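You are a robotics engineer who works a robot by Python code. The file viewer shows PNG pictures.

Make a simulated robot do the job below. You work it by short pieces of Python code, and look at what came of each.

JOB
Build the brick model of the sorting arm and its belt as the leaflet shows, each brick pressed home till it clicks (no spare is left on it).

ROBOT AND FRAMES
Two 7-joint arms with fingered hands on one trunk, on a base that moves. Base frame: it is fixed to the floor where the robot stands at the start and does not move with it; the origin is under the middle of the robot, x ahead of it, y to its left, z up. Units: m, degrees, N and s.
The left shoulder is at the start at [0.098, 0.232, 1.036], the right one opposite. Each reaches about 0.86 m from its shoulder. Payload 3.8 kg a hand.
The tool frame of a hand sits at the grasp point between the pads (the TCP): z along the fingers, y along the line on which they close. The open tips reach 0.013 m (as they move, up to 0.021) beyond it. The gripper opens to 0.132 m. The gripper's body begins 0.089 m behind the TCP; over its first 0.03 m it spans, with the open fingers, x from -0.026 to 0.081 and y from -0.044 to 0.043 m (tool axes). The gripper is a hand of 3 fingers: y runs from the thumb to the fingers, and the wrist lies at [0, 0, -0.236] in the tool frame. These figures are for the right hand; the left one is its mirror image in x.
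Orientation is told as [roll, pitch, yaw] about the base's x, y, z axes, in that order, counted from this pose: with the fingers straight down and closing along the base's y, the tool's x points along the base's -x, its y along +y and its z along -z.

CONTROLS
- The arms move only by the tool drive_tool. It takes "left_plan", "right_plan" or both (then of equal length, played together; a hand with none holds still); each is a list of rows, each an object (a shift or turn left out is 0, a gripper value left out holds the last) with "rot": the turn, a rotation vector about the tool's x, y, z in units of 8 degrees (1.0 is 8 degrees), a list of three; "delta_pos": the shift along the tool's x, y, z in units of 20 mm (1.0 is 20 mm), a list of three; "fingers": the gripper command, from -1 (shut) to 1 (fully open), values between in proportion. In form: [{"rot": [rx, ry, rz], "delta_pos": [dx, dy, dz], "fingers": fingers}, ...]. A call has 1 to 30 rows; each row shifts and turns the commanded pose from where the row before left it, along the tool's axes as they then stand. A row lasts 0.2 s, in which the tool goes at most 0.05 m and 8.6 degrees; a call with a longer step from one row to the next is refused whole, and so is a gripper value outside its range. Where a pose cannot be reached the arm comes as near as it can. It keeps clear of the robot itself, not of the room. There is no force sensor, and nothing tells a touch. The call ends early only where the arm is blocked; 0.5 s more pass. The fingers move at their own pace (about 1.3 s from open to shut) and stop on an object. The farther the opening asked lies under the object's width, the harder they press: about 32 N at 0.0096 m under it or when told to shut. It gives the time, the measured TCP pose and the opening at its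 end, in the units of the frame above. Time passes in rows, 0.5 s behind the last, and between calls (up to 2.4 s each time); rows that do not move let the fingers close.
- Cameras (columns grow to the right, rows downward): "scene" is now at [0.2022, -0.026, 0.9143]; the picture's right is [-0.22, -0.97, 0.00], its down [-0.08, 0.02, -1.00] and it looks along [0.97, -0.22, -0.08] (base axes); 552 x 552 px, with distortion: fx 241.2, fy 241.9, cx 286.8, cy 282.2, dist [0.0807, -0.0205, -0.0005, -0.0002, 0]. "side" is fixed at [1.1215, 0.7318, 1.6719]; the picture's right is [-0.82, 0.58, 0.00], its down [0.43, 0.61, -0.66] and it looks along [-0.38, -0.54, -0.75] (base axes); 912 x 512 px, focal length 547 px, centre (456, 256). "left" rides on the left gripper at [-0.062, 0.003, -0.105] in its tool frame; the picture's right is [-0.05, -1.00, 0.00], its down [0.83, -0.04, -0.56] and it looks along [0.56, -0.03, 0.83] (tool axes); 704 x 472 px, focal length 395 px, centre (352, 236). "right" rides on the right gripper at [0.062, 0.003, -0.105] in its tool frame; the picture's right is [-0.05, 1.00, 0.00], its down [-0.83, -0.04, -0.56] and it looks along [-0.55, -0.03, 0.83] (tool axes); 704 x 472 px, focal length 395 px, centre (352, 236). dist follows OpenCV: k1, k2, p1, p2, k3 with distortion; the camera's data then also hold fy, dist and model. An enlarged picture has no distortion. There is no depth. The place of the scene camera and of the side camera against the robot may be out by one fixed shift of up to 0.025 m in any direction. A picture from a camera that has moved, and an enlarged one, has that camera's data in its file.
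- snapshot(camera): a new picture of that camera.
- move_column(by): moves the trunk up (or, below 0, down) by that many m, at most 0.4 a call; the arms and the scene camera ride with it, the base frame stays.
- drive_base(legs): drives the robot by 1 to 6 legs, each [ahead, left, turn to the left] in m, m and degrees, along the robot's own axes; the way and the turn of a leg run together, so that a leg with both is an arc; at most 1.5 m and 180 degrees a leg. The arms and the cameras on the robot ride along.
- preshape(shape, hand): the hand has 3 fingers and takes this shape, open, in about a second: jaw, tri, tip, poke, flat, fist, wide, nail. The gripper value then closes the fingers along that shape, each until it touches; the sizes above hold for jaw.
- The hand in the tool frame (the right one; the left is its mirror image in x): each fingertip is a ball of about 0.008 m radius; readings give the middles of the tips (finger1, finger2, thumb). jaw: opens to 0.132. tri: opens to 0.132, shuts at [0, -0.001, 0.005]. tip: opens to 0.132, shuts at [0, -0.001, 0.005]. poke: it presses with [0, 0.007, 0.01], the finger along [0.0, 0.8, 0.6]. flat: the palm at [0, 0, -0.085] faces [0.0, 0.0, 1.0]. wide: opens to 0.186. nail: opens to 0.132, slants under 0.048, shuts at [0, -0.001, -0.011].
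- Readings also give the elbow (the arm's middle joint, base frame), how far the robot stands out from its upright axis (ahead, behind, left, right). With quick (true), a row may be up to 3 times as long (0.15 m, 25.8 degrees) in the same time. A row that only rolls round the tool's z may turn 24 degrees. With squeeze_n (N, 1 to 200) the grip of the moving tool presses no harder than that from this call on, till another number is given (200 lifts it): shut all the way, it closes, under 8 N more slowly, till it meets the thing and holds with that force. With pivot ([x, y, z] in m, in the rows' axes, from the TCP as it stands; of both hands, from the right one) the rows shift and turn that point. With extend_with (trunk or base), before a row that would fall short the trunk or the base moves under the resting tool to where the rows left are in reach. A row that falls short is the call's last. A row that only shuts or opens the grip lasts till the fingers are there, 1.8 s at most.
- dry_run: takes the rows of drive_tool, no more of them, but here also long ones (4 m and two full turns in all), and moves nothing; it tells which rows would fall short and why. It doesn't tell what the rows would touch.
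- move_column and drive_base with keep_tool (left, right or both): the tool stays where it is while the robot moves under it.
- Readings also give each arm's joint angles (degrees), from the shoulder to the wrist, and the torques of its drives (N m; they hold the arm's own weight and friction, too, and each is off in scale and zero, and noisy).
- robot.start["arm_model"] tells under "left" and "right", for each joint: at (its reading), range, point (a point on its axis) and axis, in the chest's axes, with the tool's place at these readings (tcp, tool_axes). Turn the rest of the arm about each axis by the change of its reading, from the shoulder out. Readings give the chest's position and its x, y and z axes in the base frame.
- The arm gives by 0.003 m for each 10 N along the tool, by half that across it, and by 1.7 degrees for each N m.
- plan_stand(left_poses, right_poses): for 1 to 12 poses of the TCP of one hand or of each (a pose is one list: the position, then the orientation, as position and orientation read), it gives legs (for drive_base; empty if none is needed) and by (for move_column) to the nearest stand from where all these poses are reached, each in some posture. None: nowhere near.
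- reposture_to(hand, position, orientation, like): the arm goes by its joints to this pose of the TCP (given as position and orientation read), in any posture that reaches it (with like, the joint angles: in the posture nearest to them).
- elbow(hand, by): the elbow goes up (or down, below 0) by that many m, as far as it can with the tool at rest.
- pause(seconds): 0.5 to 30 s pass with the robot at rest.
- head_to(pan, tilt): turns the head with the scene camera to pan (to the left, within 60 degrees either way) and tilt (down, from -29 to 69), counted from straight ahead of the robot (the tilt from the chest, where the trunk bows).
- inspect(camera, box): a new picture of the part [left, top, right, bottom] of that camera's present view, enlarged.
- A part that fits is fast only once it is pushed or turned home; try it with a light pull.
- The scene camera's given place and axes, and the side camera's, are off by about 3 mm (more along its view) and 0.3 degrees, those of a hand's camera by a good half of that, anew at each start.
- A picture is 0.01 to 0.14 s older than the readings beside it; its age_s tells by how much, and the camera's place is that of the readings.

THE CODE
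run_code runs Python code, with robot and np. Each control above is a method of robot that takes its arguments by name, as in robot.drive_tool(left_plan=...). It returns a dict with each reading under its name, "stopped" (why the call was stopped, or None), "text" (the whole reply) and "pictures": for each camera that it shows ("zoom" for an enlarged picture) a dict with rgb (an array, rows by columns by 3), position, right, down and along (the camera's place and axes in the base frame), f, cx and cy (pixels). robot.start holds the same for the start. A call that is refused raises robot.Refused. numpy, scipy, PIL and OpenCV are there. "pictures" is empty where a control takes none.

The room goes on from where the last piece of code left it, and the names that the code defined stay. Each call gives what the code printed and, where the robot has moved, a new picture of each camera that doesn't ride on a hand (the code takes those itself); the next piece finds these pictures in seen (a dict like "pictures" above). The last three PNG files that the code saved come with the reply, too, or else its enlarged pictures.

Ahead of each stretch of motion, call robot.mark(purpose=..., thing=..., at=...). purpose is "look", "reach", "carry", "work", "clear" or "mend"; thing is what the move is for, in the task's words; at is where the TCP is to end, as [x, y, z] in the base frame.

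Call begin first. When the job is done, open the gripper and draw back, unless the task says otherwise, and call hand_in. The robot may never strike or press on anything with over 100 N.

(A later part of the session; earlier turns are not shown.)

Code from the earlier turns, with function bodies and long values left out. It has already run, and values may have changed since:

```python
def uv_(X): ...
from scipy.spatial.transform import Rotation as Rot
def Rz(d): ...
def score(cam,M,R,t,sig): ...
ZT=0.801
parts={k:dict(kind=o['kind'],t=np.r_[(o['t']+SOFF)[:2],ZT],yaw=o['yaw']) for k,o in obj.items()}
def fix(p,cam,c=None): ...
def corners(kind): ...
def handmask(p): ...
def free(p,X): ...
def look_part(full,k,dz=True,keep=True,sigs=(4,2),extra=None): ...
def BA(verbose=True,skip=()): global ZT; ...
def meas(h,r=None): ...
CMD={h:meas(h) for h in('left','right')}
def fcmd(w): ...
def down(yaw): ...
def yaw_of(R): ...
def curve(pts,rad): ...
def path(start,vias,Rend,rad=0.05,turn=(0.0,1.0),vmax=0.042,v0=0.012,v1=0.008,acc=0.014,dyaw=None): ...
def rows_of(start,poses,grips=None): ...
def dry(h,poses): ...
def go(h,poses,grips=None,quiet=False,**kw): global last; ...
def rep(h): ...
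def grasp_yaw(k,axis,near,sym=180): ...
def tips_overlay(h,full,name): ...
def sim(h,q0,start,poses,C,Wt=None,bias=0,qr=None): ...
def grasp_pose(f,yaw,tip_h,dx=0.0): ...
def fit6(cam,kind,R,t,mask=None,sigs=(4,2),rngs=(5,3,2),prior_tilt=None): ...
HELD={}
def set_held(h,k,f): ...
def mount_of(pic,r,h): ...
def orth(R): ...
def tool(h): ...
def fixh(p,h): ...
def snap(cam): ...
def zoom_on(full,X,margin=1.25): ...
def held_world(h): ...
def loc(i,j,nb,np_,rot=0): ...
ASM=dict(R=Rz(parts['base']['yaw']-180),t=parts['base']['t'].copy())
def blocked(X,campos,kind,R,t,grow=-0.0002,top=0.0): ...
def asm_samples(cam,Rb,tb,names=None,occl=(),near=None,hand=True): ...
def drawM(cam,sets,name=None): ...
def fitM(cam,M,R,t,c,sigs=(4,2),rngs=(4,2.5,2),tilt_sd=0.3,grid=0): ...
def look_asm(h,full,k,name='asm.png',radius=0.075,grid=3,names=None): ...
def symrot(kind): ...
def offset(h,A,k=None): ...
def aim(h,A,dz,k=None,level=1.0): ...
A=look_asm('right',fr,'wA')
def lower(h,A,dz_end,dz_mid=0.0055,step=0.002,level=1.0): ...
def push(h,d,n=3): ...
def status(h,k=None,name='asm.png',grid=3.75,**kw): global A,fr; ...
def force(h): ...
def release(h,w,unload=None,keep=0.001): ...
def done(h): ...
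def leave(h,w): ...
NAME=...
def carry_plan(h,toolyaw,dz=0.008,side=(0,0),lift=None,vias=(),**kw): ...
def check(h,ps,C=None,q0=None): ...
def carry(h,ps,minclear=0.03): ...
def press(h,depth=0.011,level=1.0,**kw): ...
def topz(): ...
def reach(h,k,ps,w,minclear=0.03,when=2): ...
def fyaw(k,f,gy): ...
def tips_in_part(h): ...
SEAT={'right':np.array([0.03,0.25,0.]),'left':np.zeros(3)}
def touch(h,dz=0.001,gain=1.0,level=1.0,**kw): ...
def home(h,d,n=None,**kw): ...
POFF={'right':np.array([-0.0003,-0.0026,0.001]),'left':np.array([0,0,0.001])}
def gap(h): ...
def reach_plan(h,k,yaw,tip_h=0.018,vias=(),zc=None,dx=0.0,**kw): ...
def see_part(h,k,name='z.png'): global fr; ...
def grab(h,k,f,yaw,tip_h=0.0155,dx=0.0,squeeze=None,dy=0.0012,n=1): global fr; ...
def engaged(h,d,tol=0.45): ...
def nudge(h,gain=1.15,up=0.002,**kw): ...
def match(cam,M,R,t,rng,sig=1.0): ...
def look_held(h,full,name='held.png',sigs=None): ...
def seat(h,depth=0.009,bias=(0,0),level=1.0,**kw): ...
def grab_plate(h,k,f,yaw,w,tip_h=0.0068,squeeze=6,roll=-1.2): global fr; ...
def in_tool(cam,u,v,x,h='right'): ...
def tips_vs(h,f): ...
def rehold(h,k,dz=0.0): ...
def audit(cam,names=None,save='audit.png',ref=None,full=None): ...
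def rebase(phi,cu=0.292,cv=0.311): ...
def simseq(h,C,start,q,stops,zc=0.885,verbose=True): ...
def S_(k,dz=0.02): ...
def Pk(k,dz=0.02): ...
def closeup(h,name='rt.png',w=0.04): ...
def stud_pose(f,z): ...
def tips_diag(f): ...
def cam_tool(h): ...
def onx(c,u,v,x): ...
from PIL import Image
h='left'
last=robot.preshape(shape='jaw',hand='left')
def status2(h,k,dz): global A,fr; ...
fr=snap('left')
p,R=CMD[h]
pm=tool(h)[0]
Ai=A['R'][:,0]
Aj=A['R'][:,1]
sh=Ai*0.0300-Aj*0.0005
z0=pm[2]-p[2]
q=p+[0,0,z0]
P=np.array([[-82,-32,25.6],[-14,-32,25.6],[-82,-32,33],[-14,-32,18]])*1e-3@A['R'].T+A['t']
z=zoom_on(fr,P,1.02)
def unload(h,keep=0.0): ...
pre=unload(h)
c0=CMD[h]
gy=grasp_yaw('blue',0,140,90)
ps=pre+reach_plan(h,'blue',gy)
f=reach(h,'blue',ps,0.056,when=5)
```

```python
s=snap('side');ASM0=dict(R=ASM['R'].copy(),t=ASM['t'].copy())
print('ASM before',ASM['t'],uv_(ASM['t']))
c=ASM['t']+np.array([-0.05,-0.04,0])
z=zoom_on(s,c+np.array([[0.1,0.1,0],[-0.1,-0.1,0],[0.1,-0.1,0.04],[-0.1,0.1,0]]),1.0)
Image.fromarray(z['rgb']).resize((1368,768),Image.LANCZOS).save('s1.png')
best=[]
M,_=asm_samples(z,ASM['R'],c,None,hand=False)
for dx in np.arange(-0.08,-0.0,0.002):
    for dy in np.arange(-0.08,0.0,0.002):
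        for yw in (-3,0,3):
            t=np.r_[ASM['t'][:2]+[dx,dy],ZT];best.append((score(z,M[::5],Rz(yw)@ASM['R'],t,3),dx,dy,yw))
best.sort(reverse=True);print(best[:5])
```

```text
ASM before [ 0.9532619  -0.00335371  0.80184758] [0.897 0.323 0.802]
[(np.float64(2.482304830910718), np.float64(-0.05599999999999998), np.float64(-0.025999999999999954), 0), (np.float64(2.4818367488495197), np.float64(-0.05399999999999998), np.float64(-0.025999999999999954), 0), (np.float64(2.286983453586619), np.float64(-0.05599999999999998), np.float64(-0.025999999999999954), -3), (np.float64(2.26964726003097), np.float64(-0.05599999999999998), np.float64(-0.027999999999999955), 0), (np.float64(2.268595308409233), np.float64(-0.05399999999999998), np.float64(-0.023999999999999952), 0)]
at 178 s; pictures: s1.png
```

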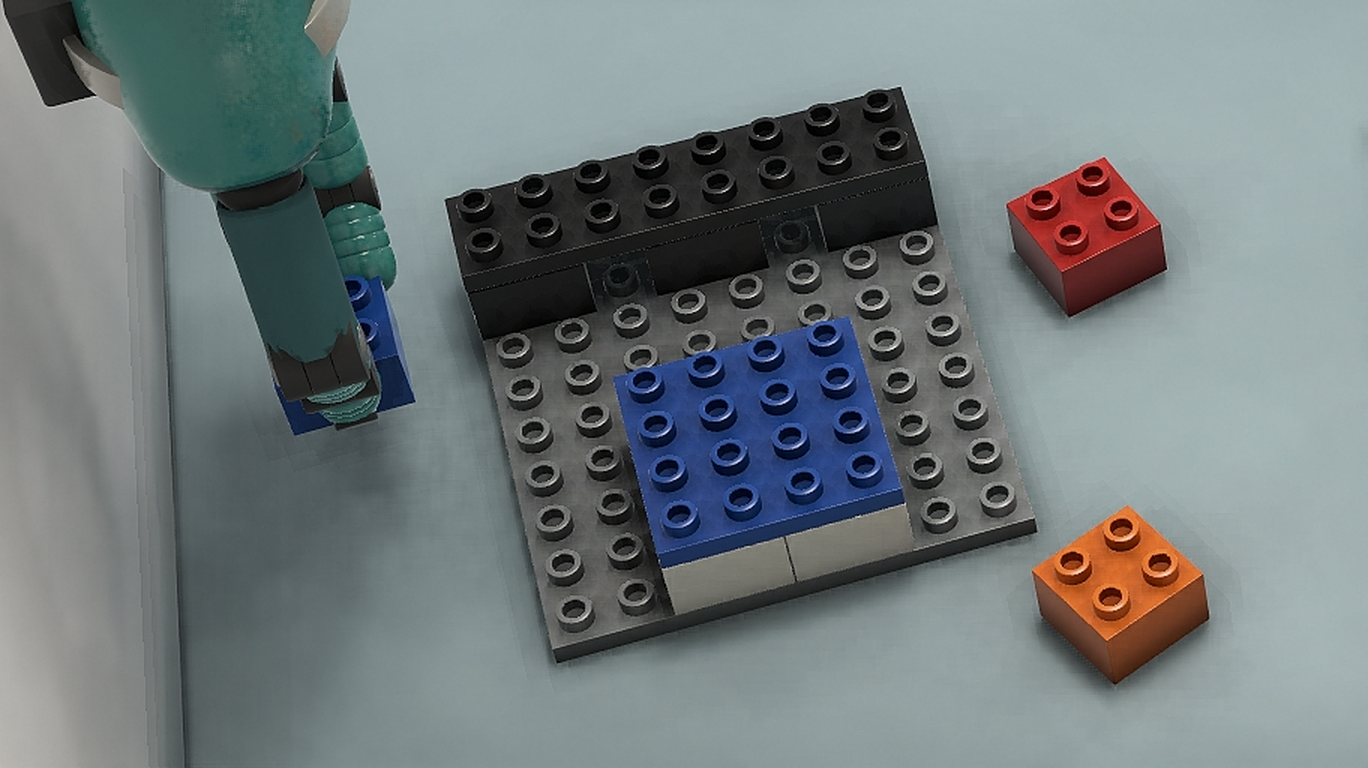

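```python
ASM.update(R=Rz(-1.0)@ASM0['R'],t=np.r_[ASM0['t'][:2]+[-0.055,-0.026],ZT])
Rb,tb,z=audit('side',save=None)
ASM.update(R=Rz(np.degrees(np.arctan2(Rb[1,0],Rb[0,0]))),t=tb.copy())
Rb,tb,z=audit('side')
print(uv_(tb), 'start', parts['base']['t'] if 'base' in parts else None, parts['base']['yaw'] if 'base' in parts else None)
for k in ['red','o1','w82','s1','green','k4','wC','s2','w22','yellow','k5','o2']: print(k,np.round(uv_(parts[k]['t']),3),round(parts[k]['yaw'],1))
print(uv_(tool('left')[0]))
```

```text
base [ 0.8977 -0.0298  0.8001] yaw -105.58 rms 0.18 frac 0.98
  wA     height 0.14 mm, lean -0.91 0.24 deg, n 82, frac 1.00
  wB     height -0.05 mm, lean 0.35 0.52 deg, n 50, frac 1.00
  k3     height 0.90 mm, lean -0.28 -1.57 deg, n 51, frac 1.00
  k2     height 0.82 mm, lean -0.28 -1.32 deg, n 50, frac 0.90
  k1     height 0.79 mm, lean 0.05 -1.31 deg, n 61, frac 0.97
  kp     height 0.32 mm, lean 0.01 0.76 deg, n 838, frac 0.93
  bp     height -0.07 mm, lean -0.13 -0.03 deg, n 778, frac 0.98
base [ 0.8977 -0.0297  0.8002] yaw -105.58 rms 0.19 frac 0.98
  wA     height 0.19 mm, lean -0.86 0.20 deg, n 82, frac 1.00
  wB     height -0.01 mm, lean 0.29 0.47 deg, n 50, frac 1.00
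  k3     height 0.88 mm, lean -0.27 -1.52 deg, n 51, frac 1.00
  k2     height 0.84 mm, lean -0.16 -1.37 deg, n 50, frac 0.90
  k1     height 0.79 mm, lean 0.02 -1.26 deg, n 61, frac 0.95
  kp     height 0.32 mm, lean 0.02 0.74 deg, n 838, frac 0.93
  bp     height -0.06 mm, lean -0.12 -0.02 deg, n 778, frac 0.98
[0.854 0.279 0.8  ] start [0.95108797 0.00170541 0.80084289] 75.65130863661066
red [0.753 0.261 0.801] 179.7
o1 [0.767 0.388 0.801] -172.3
w82 [0.872 0.055 0.801] 155.2
s1 [0.713 0.061 0.801] -8.7
green [0.771 0.655 0.801] 142.7
k4 [0.817 0.594 0.801] 139.0
wC [0.737 0.501 0.801] 117.1
s2 [0.894 0.585 0.801] 36.4
w22 [0.711 0.74  0.801] -160.1
yellow [0.513 0.049 0.801] 73.0
k5 [0.504 0.803 0.801] 164.3
o2 [0.603 0.755 0.801] -169.1
[0.95  0.28  0.855]
at 178 s; pictures: audit.png
```

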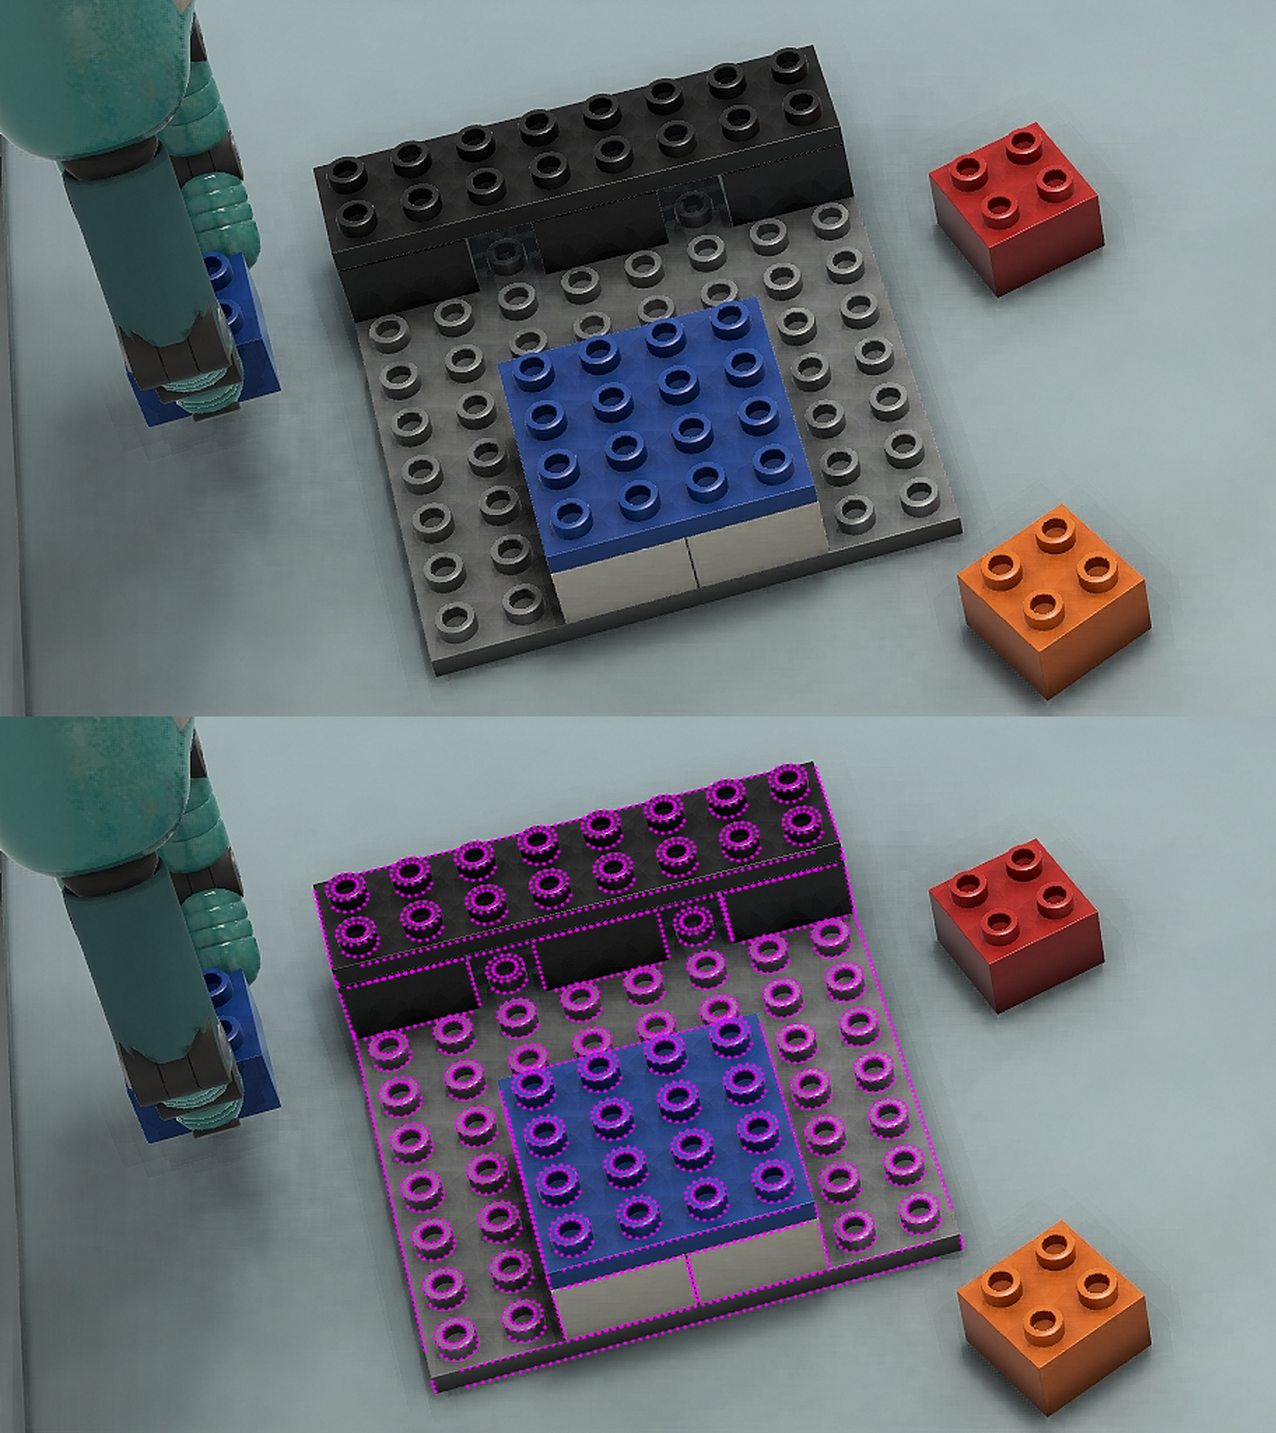

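```python
CMD[h]=(CMD[h][0]+[0,0,-0.0037],CMD[h][1])
ASM['t']=ASM['t']+[-0.0015,-0.0005,0.0013]   # as the left hand camera sees it
ps=carry_plan(h,165,dz=0.0075,lift=0.874,rad=0.012)
print([ (p[0].round(3).tolist(),round(yaw_of(p[1]))) for p in ps])
d,e=carry(h,ps)
```

```text
[([0.987, -0.063, 0.867], 165), ([0.971, -0.07, 0.874], 165), ([0.946, -0.082, 0.874], 165), ([0.931, -0.089, 0.869], 165), ([0.929, -0.09, 0.86], 165)]
5 rows; min clearance 0.074; swivel [39. 40. 40.] end q [ 101.   38. -115.   58.  -58.   61.  150.]
every row is in reach
t 179.8 stopped None | pos [ 0.93   -0.0882  0.858 ] err mm [ 0.7  1.4 -1.9] rot err [0.36 0.03 0.2 ] width 0.0263
   q [100.4, 37.5, -114.6, 58.3, -58.4, 61.3, 149.8] swivel 39 leaflet clearance 0.082 chest z 1.1804 tips [[-0.012, 0.0192, 0.0047], [0.0119, 0.0205, 0.0048], [0.0001, -0.0221, 0.0032]]
held blue in tool mm [ 0.2 -0.6 18.9] lean deg [-0.5  0.9] yaw -179.78 rms 0.31 frac 0.99
model: shift [ 0.08 -0.5   1.13  0.02  0.05 -0.15] n 953 rms 0.34 frac 0.96
OFFSET mm [-2.27  0.81  4.62] deg [-0.07  0.02  0.28] | base at [ 0.8958 -0.0301  0.8026] yaw -105.73
at 180 s; pictures: scene, side, asm.png
```

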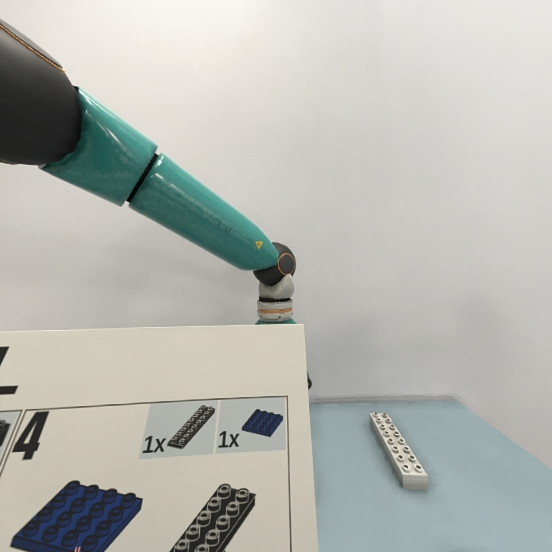

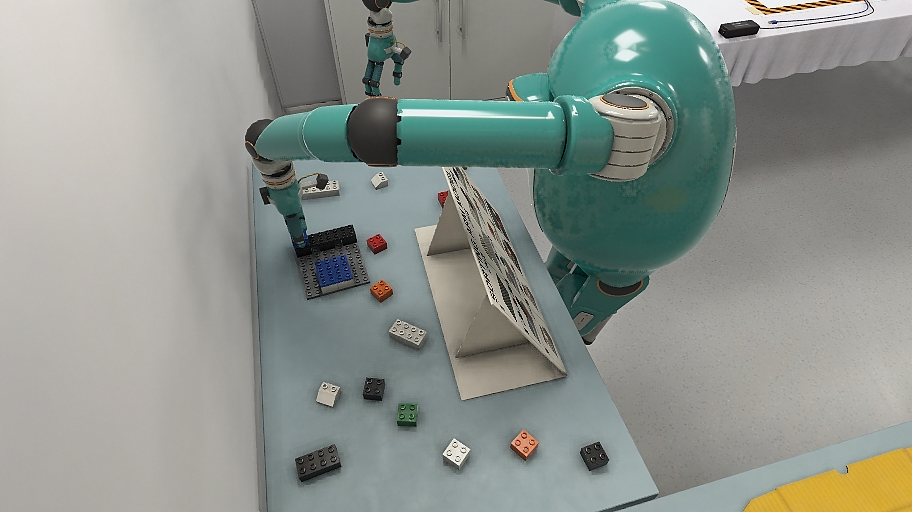

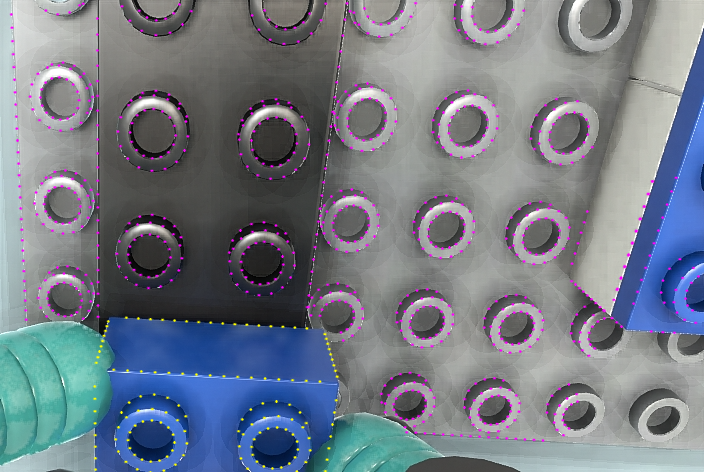

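```python
def touch2(h,dz=0.001,gain=1.0,level=1.0,z0=0.0062,**kw):
    d,e,_,_=offset(h,A)
    p1,R1_=aim(h,A,z0,level=level);Zv=A['R'][:,2]
    p1=p1+A['R']@np.r_[SEAT[h][:2]+(1-gain)*(d-SEAT[h])[:2],0]*1e-3
    n=int(np.ceil((z0-dz)/0.0027))
    ps=[(p1,R1_)]+[(p1-Zv*(z0-dz)*s,R1_) for s in np.linspace(0,1,n+1)[1:]]
    ASM.update(R=Rz(np.degrees(np.arctan2(A['R'][1,0],A['R'][0,0]))),t=A['t'].copy())
    robot.mark(purpose='work',thing=NAME[HELD[h]['k']],at=list(map(float,tool(h)[0]-A['R']@d*1e-3)))
    go(h,ps);o=status(h,**kw);force(h);return o
d,e=touch2(h,dz=0.0005,gain=0.75)
```

```text
t 181.0 stopped None | pos [ 0.9296 -0.0912  0.8564] err mm [ 1.2 -0.1  0.6] rot err [ 0.32  0.21 -0.13] width 0.0264
   q [100.0, 36.7, -114.4, 57.1, -58.3, 61.6, 149.0] swivel 39 leaflet clearance 0.080 chest z 1.1805 tips [[-0.012, 0.0192, 0.0047], [0.0119, 0.0205, 0.0048], [0.0001, -0.0221, 0.0032]]
held blue in tool mm [ 0.3 -0.7 18.6] lean deg [-0.67  1.26] yaw -179.87 rms 0.29 frac 0.98
model: shift [ 0.92  0.48  0.07 -0.02  0.02 -0.1 ] n 972 rms 0.33 frac 0.96
OFFSET mm [0.08 0.34 3.22] deg [ 0.09  0.37 -0.03] | base at [ 0.8961 -0.0311  0.8027] yaw -105.82
force on the world N [-0.2  0.9 -2.4]
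at 181 s; pictures: scene, side, asm.png
```

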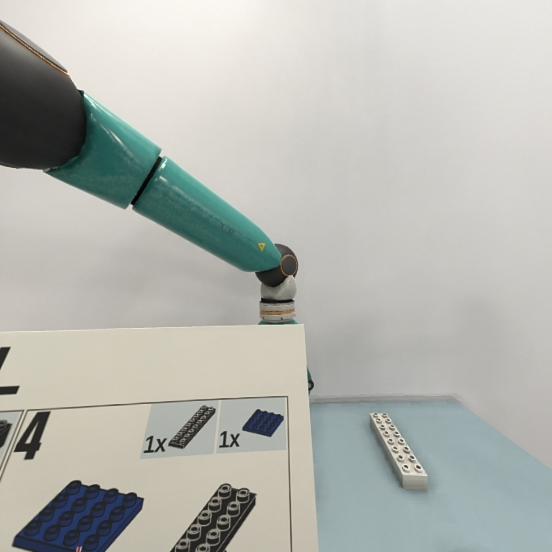

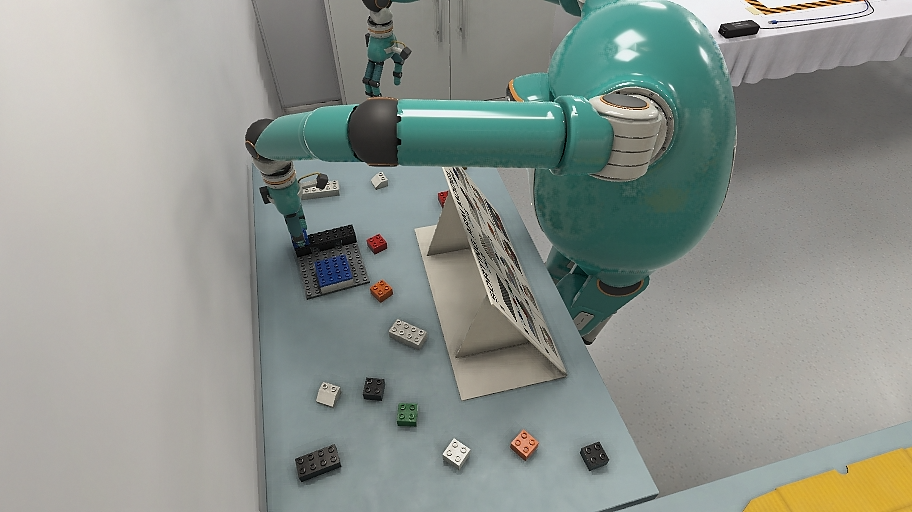

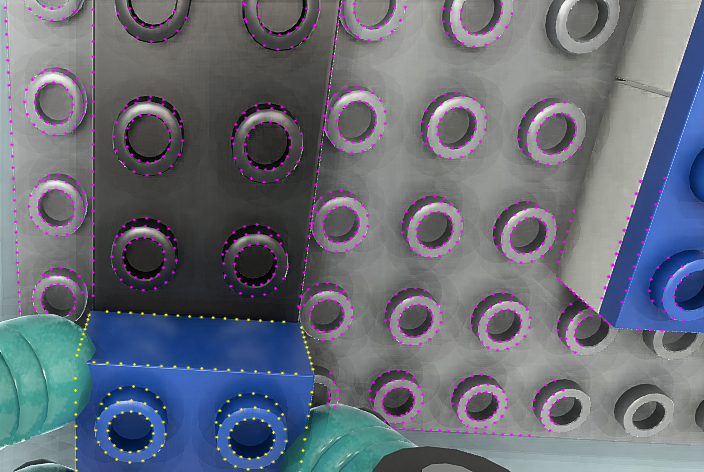

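```python
d,e=home(h,0.011);gap(h)
```

```text
t 182.3 stopped None | pos [ 0.93   -0.0909  0.8518] err mm [1.6 0.2 7. ] rot err [ 0.17  0.05 -0.03] width 0.0269
   q [99.4, 36.4, -114.4, 56.6, -58.5, 61.1, 149.0] swivel 39 leaflet clearance 0.078 chest z 1.181 tips [[-0.012, 0.0192, 0.0047], [0.0119, 0.0205, 0.0048], [0.0001, -0.0221, 0.0032]]
held blue in tool mm [ 0.2 -0.8 17.8] lean deg [-0.65  1.99] yaw -179.84 rms 0.33 frac 0.98
model: shift [ 0.81  0.9   0.08 -0.07  0.02 -0.11] n 964 rms 0.32 frac 0.95
OFFSET mm [ 0.05  0.38 -0.13] deg [0.31 0.99 0.01] | base at [ 0.8966 -0.0311  0.8027] yaw -105.84
force on the world N [ -1.2   0.6 -12.8]
[[12.0, 19.5, 13.9], [-11.9, 20.8, 13.6], [0.0, -21.8, 13.8]]
gap 0.21 mm (raw -0.13)
at 182 s; pictures: scene, side, asm.png
```

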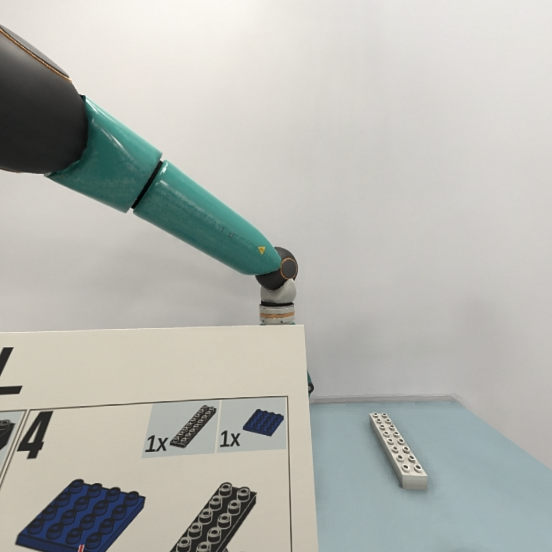

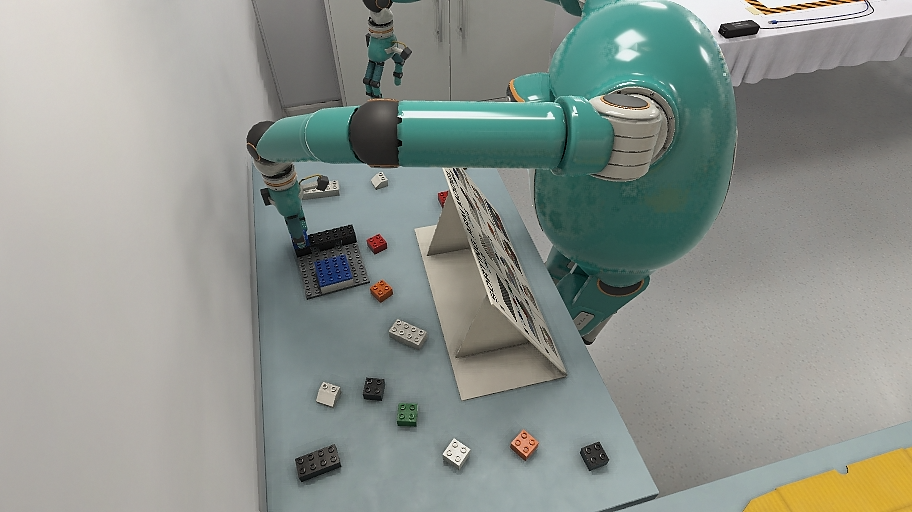

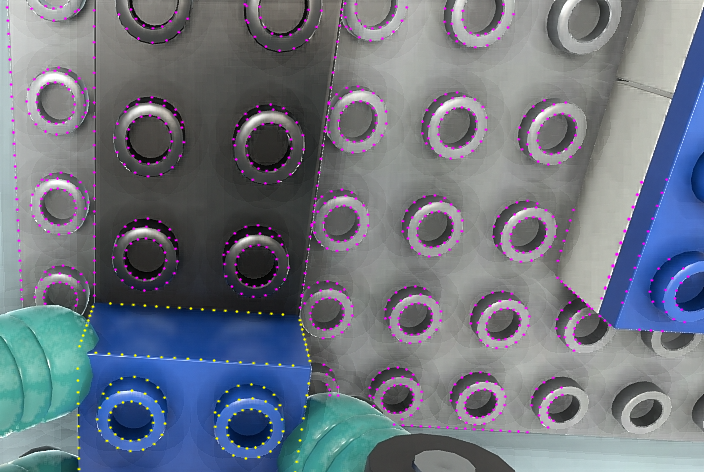

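```python
p,R=CMD[h];Aj=A['R'][:,1];cB=CMD[h]
ps=[(p-[0,0,0.007*s],Rot.from_rotvec(Aj*np.radians(-4.0*s)).as_matrix()@R) for s in (0.4,0.75,1)]
go(h,ps);d,e=status(h);force(h);gap(h);print(tips_in_part(h).tolist())
ASM.update(R=Rz(np.degrees(np.arctan2(A['R'][1,0],A['R'][0,0]))),t=A['t'].copy())
r_=audit('side',['kp','bp'],save=None)
```

```text
t 183.1 stopped None | pos [ 0.9289 -0.0915  0.8509] err mm [ 0.5 -0.4 13.1] rot err [ 0.21 -0.18  0.29] width 0.0282
   q [98.8, 39.2, -113.5, 60.0, -58.6, 57.0, 148.9] swivel 38 leaflet clearance 0.078 chest z 1.1797 tips [[-0.012, 0.0192, 0.0047], [0.0119, 0.0205, 0.0048], [0.0001, -0.0221, 0.0032]]
held blue in tool mm [-0.  -1.8 16.4] lean deg [-0.26  4.81] yaw -179.72 rms 0.31 frac 0.97
model: shift [ 1.02 -0.37  0.13 -0.01 -0.19 -0.01] n 973 rms 0.34 frac 0.95
OFFSET mm [-0.01  0.43 -0.44] deg [0.05 0.11 0.11] | base at [ 0.8952 -0.0311  0.8026] yaw -105.74
force on the world N [  1.1  -5.2 -24.4]
gap -0.00 mm (raw -0.44)
[[11.8, 20.0, 13.5], [-12.1, 21.2, 13.4], [-0.1, -21.4, 11.4]]
base [ 0.8982 -0.0305  0.8004] yaw -105.68 rms 0.20 frac 0.98
  kp     height 0.21 mm, lean -0.20 -0.42 deg, n 838, frac 0.78
  bp     height -0.09 mm, lean -0.14 -0.05 deg, n 778, frac 0.98
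at 183 s; pictures: scene, side, asm.png
```

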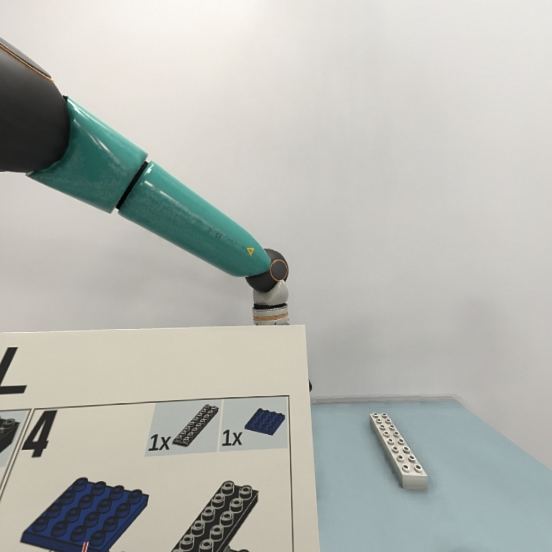

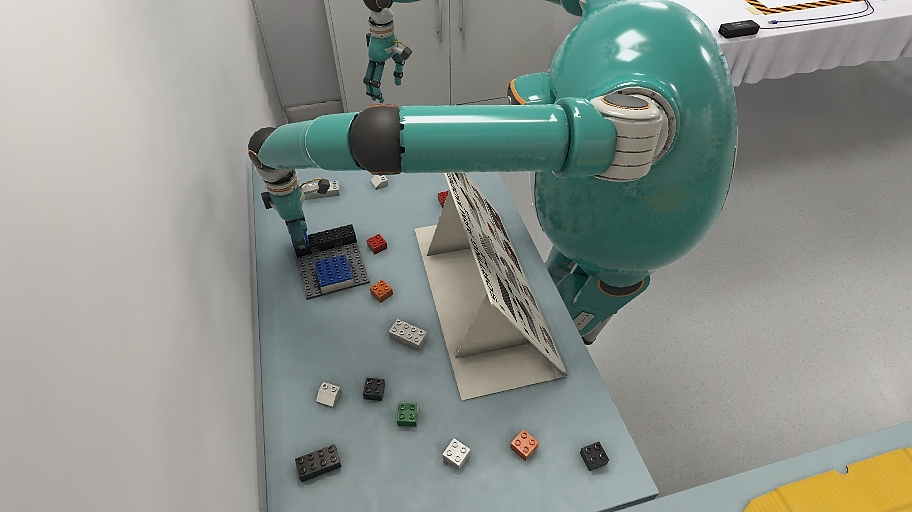

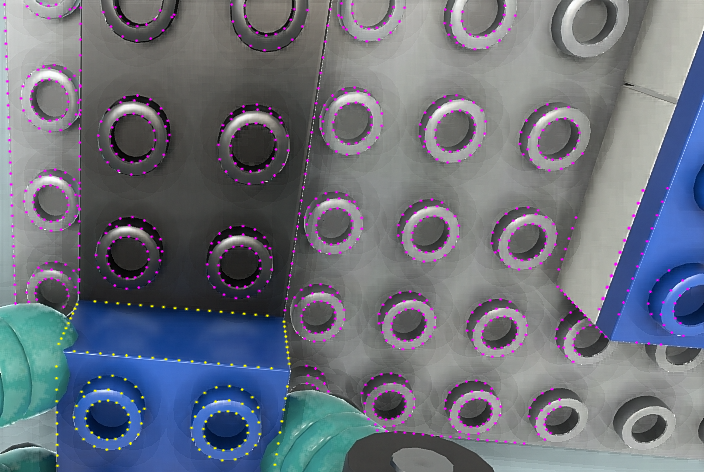

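```python
p,R=CMD[h];u=tool(h)[0][2]-p[2]-0.0005
R2=Rot.from_rotvec(Aj*np.radians(1.3)).as_matrix()@R
sh=np.array([0.047,0.032,0]);q=p+[0,0,u]
ps=[(p+[0,0,u*0.55],R),(q,R2)]+[(q+sh*s,R2) for s in (0.08,0.28,0.52,0.76,0.93,1.0)]
robot.mark(purpose='mend',thing='baseplate with the model',at=list(map(float,q+sh)))
p_before=tool(h)[0].copy()
go(h,ps);ASM['t']=ASM['t']+np.r_[(tool(h)[0]-p_before)[:2],0]
Rb,tb,z=audit('side',['kp','bp'],save=None)
d,e=status(h,grid=4.5);force(h);gap(h)
```

```text
t 185.0 stopped None | pos [ 0.977  -0.0589  0.8505] err mm [1.6 0.2 0.2] rot err [0.06 0.38 0.19] width 0.0281
   q [96.6, 42.5, -112.5, 55.1, -57.5, 60.4, 141.0] swivel 38 leaflet clearance 0.074 chest z 1.1813 tips [[-0.012, 0.0192, 0.0047], [0.0119, 0.0205, 0.0048], [0.0001, -0.0221, 0.0032]]
base [0.9447 0.0013 0.8002] yaw -105.32 rms 0.19 frac 0.98
  kp     height 0.23 mm, lean -0.17 -0.36 deg, n 838, frac 0.78
  bp     height -0.09 mm, lean -0.13 -0.05 deg, n 782, frac 0.98
held blue in tool mm [ 0.2 -1.4 17.3] lean deg [-0.79  3.71] yaw -180.0 rms 0.34 frac 0.98
model: shift [ 0.1  -0.09 -0.73  0.02 -0.2   0.25] n 972 rms 0.33 frac 0.96
OFFSET mm [ 0.01  0.43 -0.44] deg [0.06 0.08 0.05] | base at [9.430e-01 4.000e-04 8.017e-01] yaw -105.49
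force on the world N [-0.6  2.7 -1.4]
gap 0.00 mm (raw -0.44)
at 185 s; pictures: scene, side, asm.png
```

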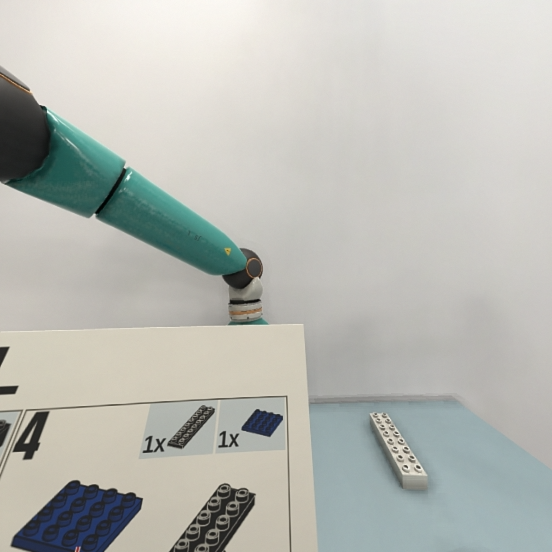

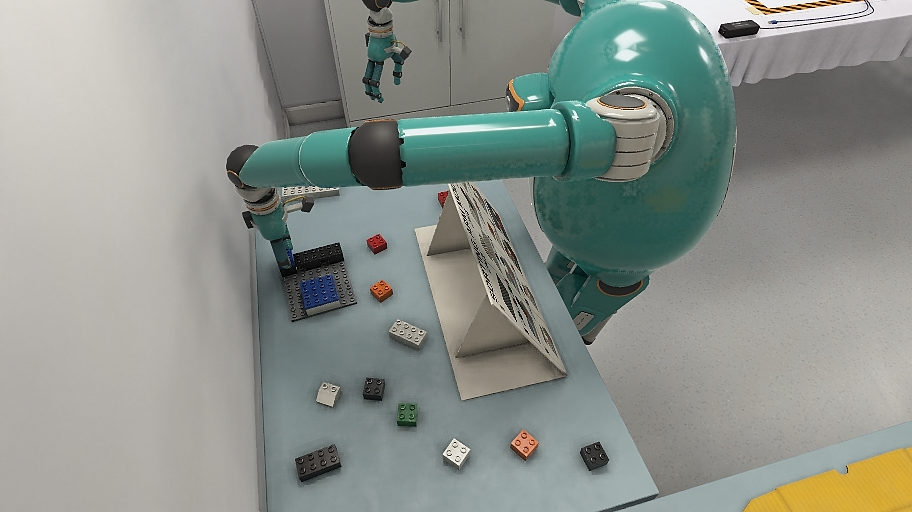

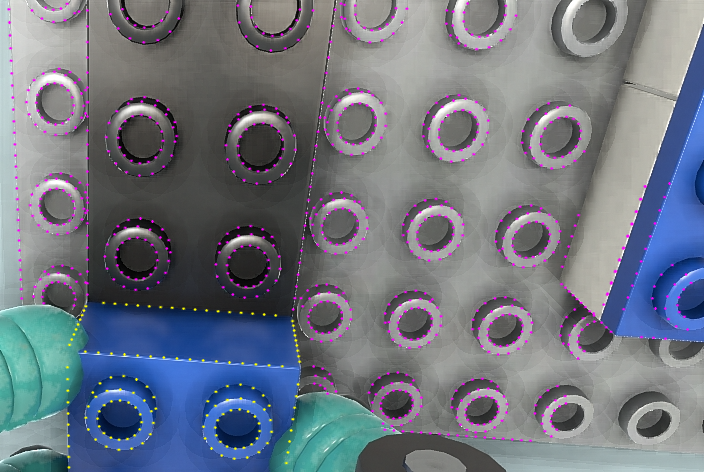

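```python
POFF['left']=np.array([-0.0013,-0.0003,0.001])
def track(minfrac=0.6):
    """is the model still where I think it is? (side camera)"""
    full=snap('side');Rb,tb=ASM['R'],np.r_[ASM['t'][:2]+[0.0015,0.0005],ZT-0.0005]
    M,_=asm_samples(full,Rb,tb,None,hand=False);z=zoom_on(full,M[:,:3]@Rb.T+tb,1.05)
    M,own=asm_samples(z,Rb,tb,None,hand=False);R,t,x,rms,fr_=fitM(z,M,Rb,tb,np.zeros(3),sigs=(1.5,),grid=4.5,rngs=(3,2))
    print('track: base',t.round(4),'yaw %.2f frac %.2f'%(np.degrees(np.arctan2(R[1,0],R[0,0])),fr_));assert fr_>minfrac,'model not found';return R,t
robot.mark(purpose='clear',thing=NAME['blue'],at=list(map(float,tool(h)[0])))
go(h,[CMD[h]],[fcmd(0.056)],quiet=True);done(h)
gy=grasp_yaw('green',0,143,90);ps=reach_plan(h,'green',gy)
print(gy,[ (np.round(uv_(p[0]),3).tolist(),round(yaw_of(p[1])),round(np.degrees(np.arccos(-p[1][2,2])),1)) for p in ps])
f=reach(h,'green',ps,0.056,when=3);track()
```

```text
code121:11: RuntimeWarning: invalid value encountered in arccos
  print(gy,[ (np.round(uv_(p[0]),3).tolist(),round(yaw_of(p[1])),round(np.degrees(np.arccos(-p[1][2,2])),1)) for p in ps])
142.70323509703732 [([0.937, 0.278, 0.863], 164, np.float64(3.9)), ([0.934, 0.285, 0.885], 164, np.float64(3.9)), ([0.921, 0.315, 0.892], 163, np.float64(3.7)), ([0.904, 0.352, 0.892], 161, np.float64(3.3)), ([0.887, 0.39, 0.892], 159, np.float64(2.9)), ([0.871, 0.427, 0.892], 156, np.float64(2.4)), ([0.854, 0.465, 0.892], 153, np.float64(1.9)), ([0.837, 0.502, 0.892], 150, np.float64(1.3)), ([0.821, 0.54, 0.892], 147, np.float64(0.8)), ([0.804, 0.577, 0.892], 145, np.float64(0.4)), ([0.787, 0.615, 0.892], 143, np.float64(0.1)), ([0.772, 0.649, 0.883], 143, np.float64(nan)), ([0.77, 0.654, 0.854], 143, np.float64(nan)), ([0.77, 0.654, 0.834], 143, np.float64(nan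)), ([0.77, 0.654, 0.825], 143, np.float64(nan))]
15 rows; min clearance 0.056; swivel [38. 38. 37. 33. 37. 42.] end q [ 100.  104. -134.  110.  -86.   44.  115.]
every row is in reach
t 189.6 stopped None | pos [0.9466 0.3518 0.8244] err mm [-0.5  0.8 -0.4] rot err [0.26 0.18 0.1 ] width 0.0554
   q [96.5, 104.4, -129.3, 110.5, -86.2, 45.4, 115.0] swivel 42 leaflet clearance 0.055 chest z 1.1795 tips [[-0.0119, 0.0359, 0.0052], [0.012, 0.0354, 0.0046], [0.0, -0.0366, 0.0045]]
seen green [-0.3 -1.6  0.1] yaw -0.19 rms 0.39 frac 0.96 in tool [ 1.  1. 22.]
track: base [0.9447 0.0014 0.8003] yaw -105.30 frac 0.99
at 190 s; pictures: scene, side, z.png
```

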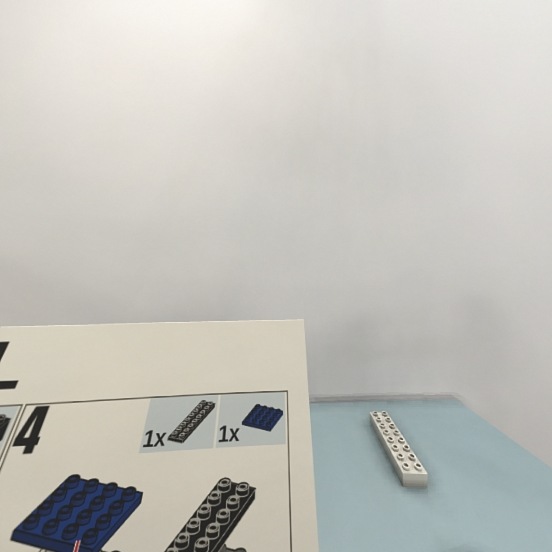

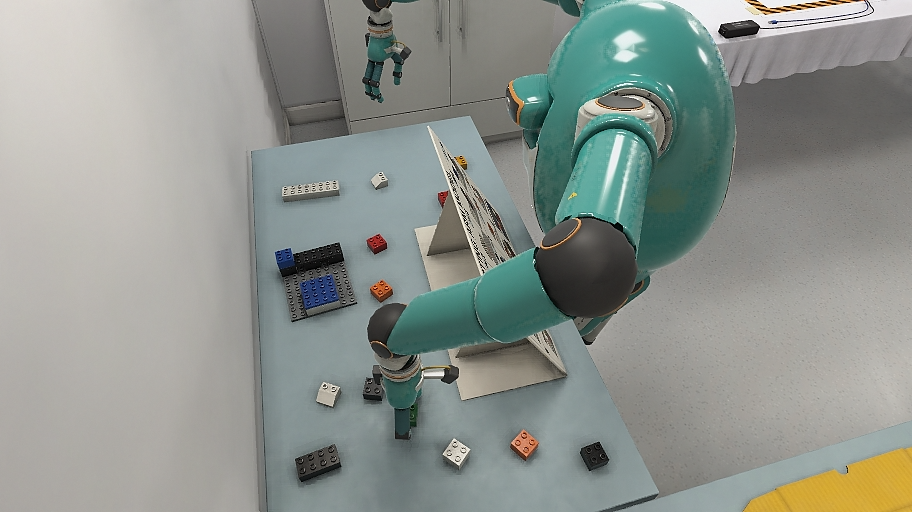

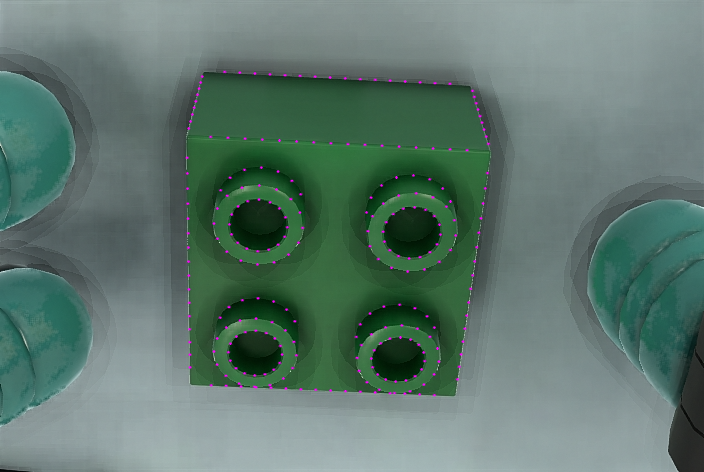

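```python
grab(h,'green',f,fyaw('green',f,gy))
d,e=carry(h,carry_plan(h,165,dz=0.0085))
```

```text
t 191.6 stopped None | pos [0.9471 0.3491 0.8239] err mm [0.6 0.3 0.6] rot err [0.51 0.35 0.35] width 0.0274
   q [96.5, 103.9, -129.2, 110.5, -86.4, 45.3, 115.6] swivel 42 leaflet clearance 0.055 chest z 1.1795 tips [[-0.0121, 0.0208, 0.0047], [0.0112, 0.0208, 0.0049], [0.0001, -0.0212, 0.0033]]
held green in tool mm [-0.7  0.3 20. ] lean deg [-0.75  1.39] yaw -179.99 rms 0.38 frac 0.98
tips [[11.2, 20.1, 15.9], [-12.1, 20.1, 15.4], [-1.0, -21.9, 16.1]]
15 rows; min clearance 0.056; swivel [39. 28. 32. 34. 34. 35.] end q [ 100.   48. -111.   72.  -66.   60.  154.]
every row is in reach
t 195.0 stopped None | pos [ 0.9324 -0.0439  0.8625] err mm [1.1 1.5 0.4] rot err [0.57 0.2  0.08] width 0.0274
   q [97.3, 48.4, -105.6, 71.3, -69.9, 63.3, 155.4] swivel 30 leaflet clearance 0.080 chest z 1.1795 tips [[-0.0121, 0.0208, 0.0047], [0.0112, 0.0208, 0.0049], [0.0001, -0.0212, 0.0033]]
held green in tool mm [-0.3  0.3 20. ] lean deg [-0.91  1.43] yaw -179.97 rms 0.46 frac 0.99
model: shift [-0.47  0.09  0.56 -0.05 -0.02  0.05] n 1415 rms 0.31 frac 0.91
OFFSET mm [-2.07  1.17  7.73] deg [-0.07  0.56  0.01] | base at [9.431e-01 8.000e-04 8.022e-01] yaw -105.44
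at 195 s; pictures: scene, side, held.png, asm.png
```

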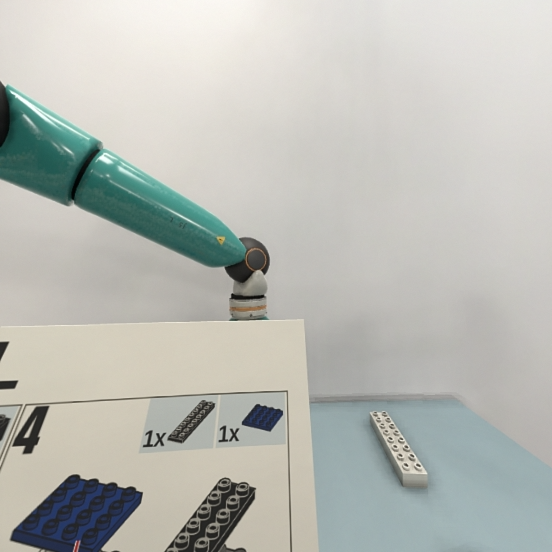

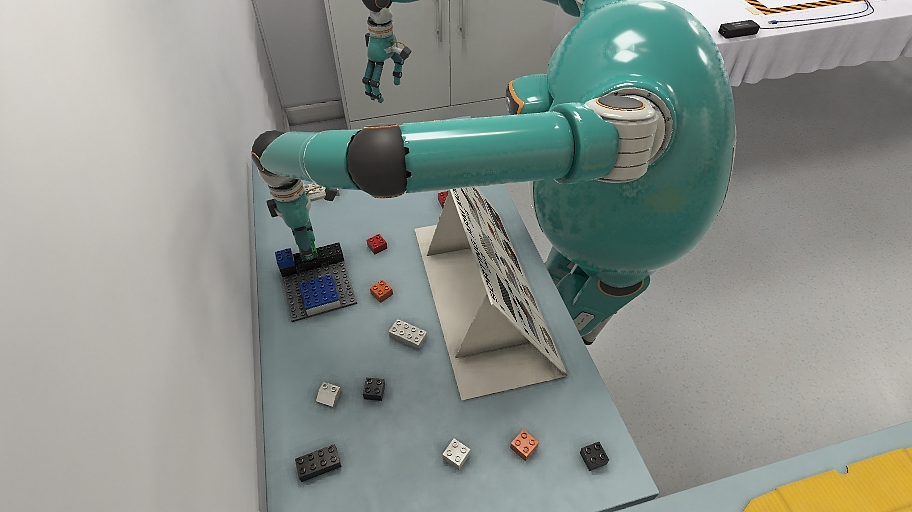

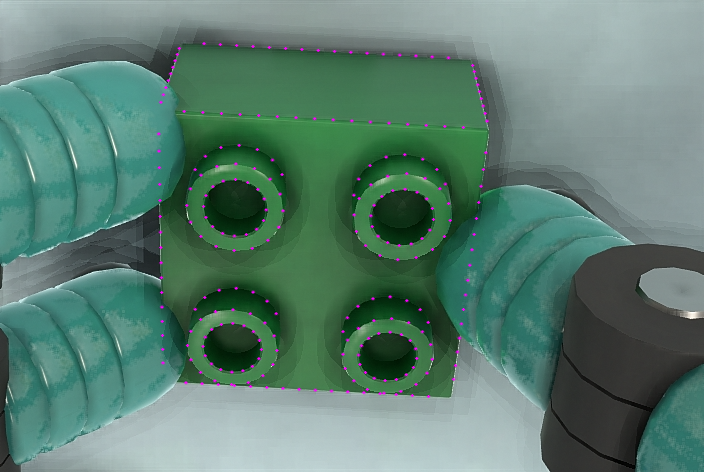

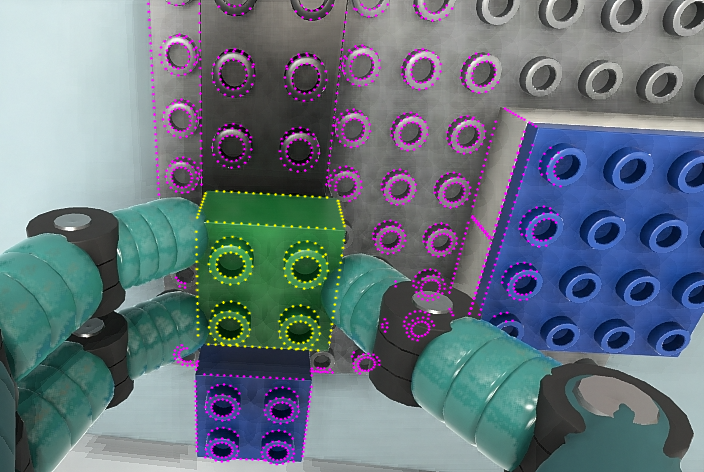

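```python
def home2(h,d,roll=0.0,n=None,**kw):
    """press down by d, rolling the thumb side down by roll degrees"""
    p,R=CMD[h];n=n or int(np.ceil(d/0.0035))
    sg=np.sign((R@Rot.from_rotvec([np.radians(1.0),0,0]).as_matrix()@np.array([0,-1.,0]))[2]-(R@np.array([0,-1.,0]))[2])
    ps=[(p-[0,0,d*s],R@Rot.from_rotvec([-sg*np.radians(roll*s),0,0]).as_matrix()) for s in np.linspace(0,1,n+1)[1:]]
    go(h,ps);o=status(h,**kw);force(h);print(tips_in_part(h).tolist());gap(h);return o
d,e=touch2(h,dz=0.0005,gain=0.6)
if engaged(h,d): d,e=home2(h,0.015,roll=1.5)
```

```text
t 196.1 stopped None | pos [ 0.9314 -0.0446  0.8568] err mm [1.  1.6 2. ] rot err [0.26 0.36 0.1 ] width 0.0274
   q [96.5, 48.4, -105.4, 71.3, -70.0, 62.1, 155.2] swivel 30 leaflet clearance 0.079 chest z 1.1801 tips [[-0.0121, 0.0208, 0.0047], [0.0112, 0.0208, 0.0049], [0.0001, -0.0212, 0.0033]]
held green in tool mm [-0.4  0.1 19.6] lean deg [-0.86  1.76] yaw -179.97 rms 0.47 frac 0.98
model: shift [-0.23  0.23  0.6  -0.06 -0.06  0.03] n 1474 rms 0.30 frac 0.90
OFFSET mm [-0.05  0.33  2.89] deg [-0.15  0.04  0.04] | base at [0.9433 0.001  0.8027] yaw -105.41
force on the world N [ 0.5 -1.1 -5.8]
t 197.4 stopped None | pos [ 0.9317 -0.0452  0.8525] err mm [ 1.3  1.  12.7] rot err [ 0.01 -0.19  0.31] width 0.028
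   q [95.6, 48.9, -105.1, 71.9, -70.5, 60.0, 155.3] swivel 30 leaflet clearance 0.077 chest z 1.1806 tips [[-0.0121, 0.0208, 0.0047], [0.0116, 0.0215, 0.0037], [-0.0003, -0.0196, 0.0024]]
held green in tool mm [-0.5 -0.4 18.1] lean deg [-0.69  3.44] yaw -179.87 rms 0.40 frac 0.98
model: shift [ 0.52  0.39  0.08  0.   -0.1   0.03] n 1493 rms 0.31 frac 0.89
OFFSET mm [-0.07  0.38 -0.25] deg [0.19 0.11 0.07] | base at [9.433e-01 2.000e-04 8.022e-01] yaw -105.41
force on the world N [  1.3  -6.7 -27.7]
[[11.4, 20.4, 14.8], [-12.3, 21.0, 15.5], [-0.3, -20.1, 14.5]]
gap 0.11 mm (raw -0.25)
at 197 s; pictures: scene, side, asm.png
```

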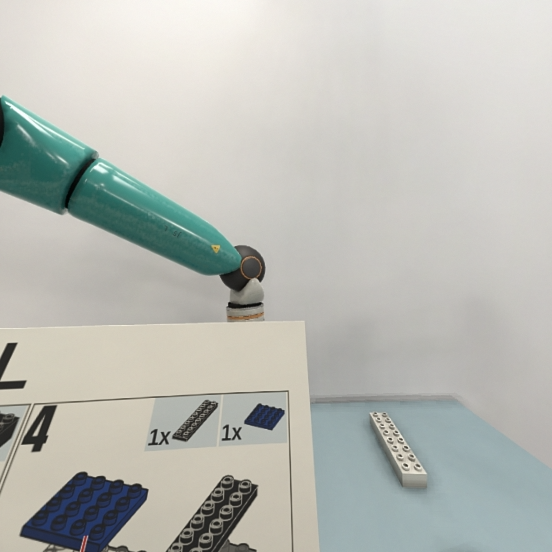

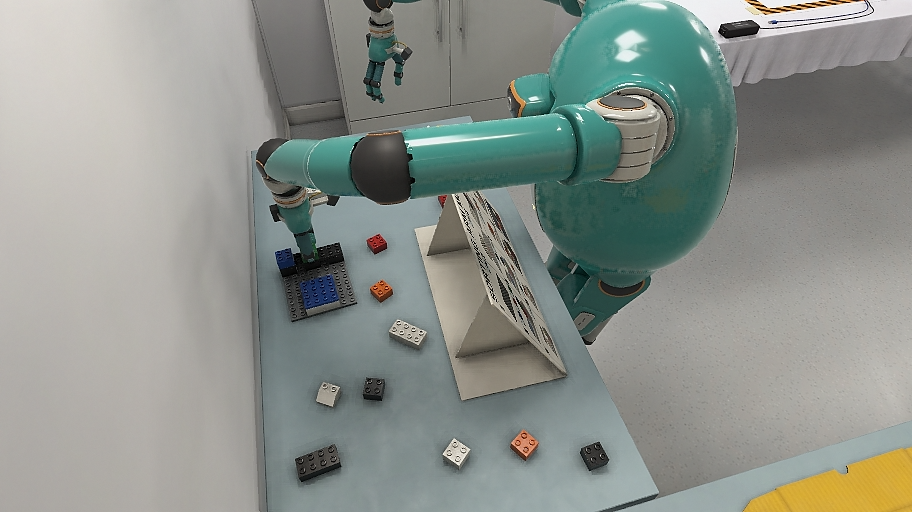

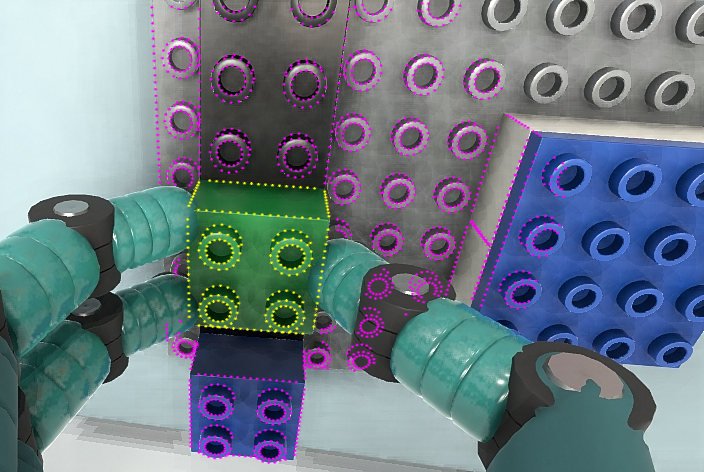

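```python
leave(h,0.056)
gy=grasp_yaw('red',0,90,90);ps=reach_plan(h,'red',gy);print(gy,len(ps));check(h,ps)
print(last['left_elbow'])
```

```text
89.67426270326169 14
14 rows; min clearance 0.071; swivel [30. 28. 27. 27. 28. 28.] end q [  97.   49. -106.  102.  -89.   57.  114.]
every row is in reach
[0.8713, 0.2287, 1.2155]
at 200 s; pictures: scene, side
```

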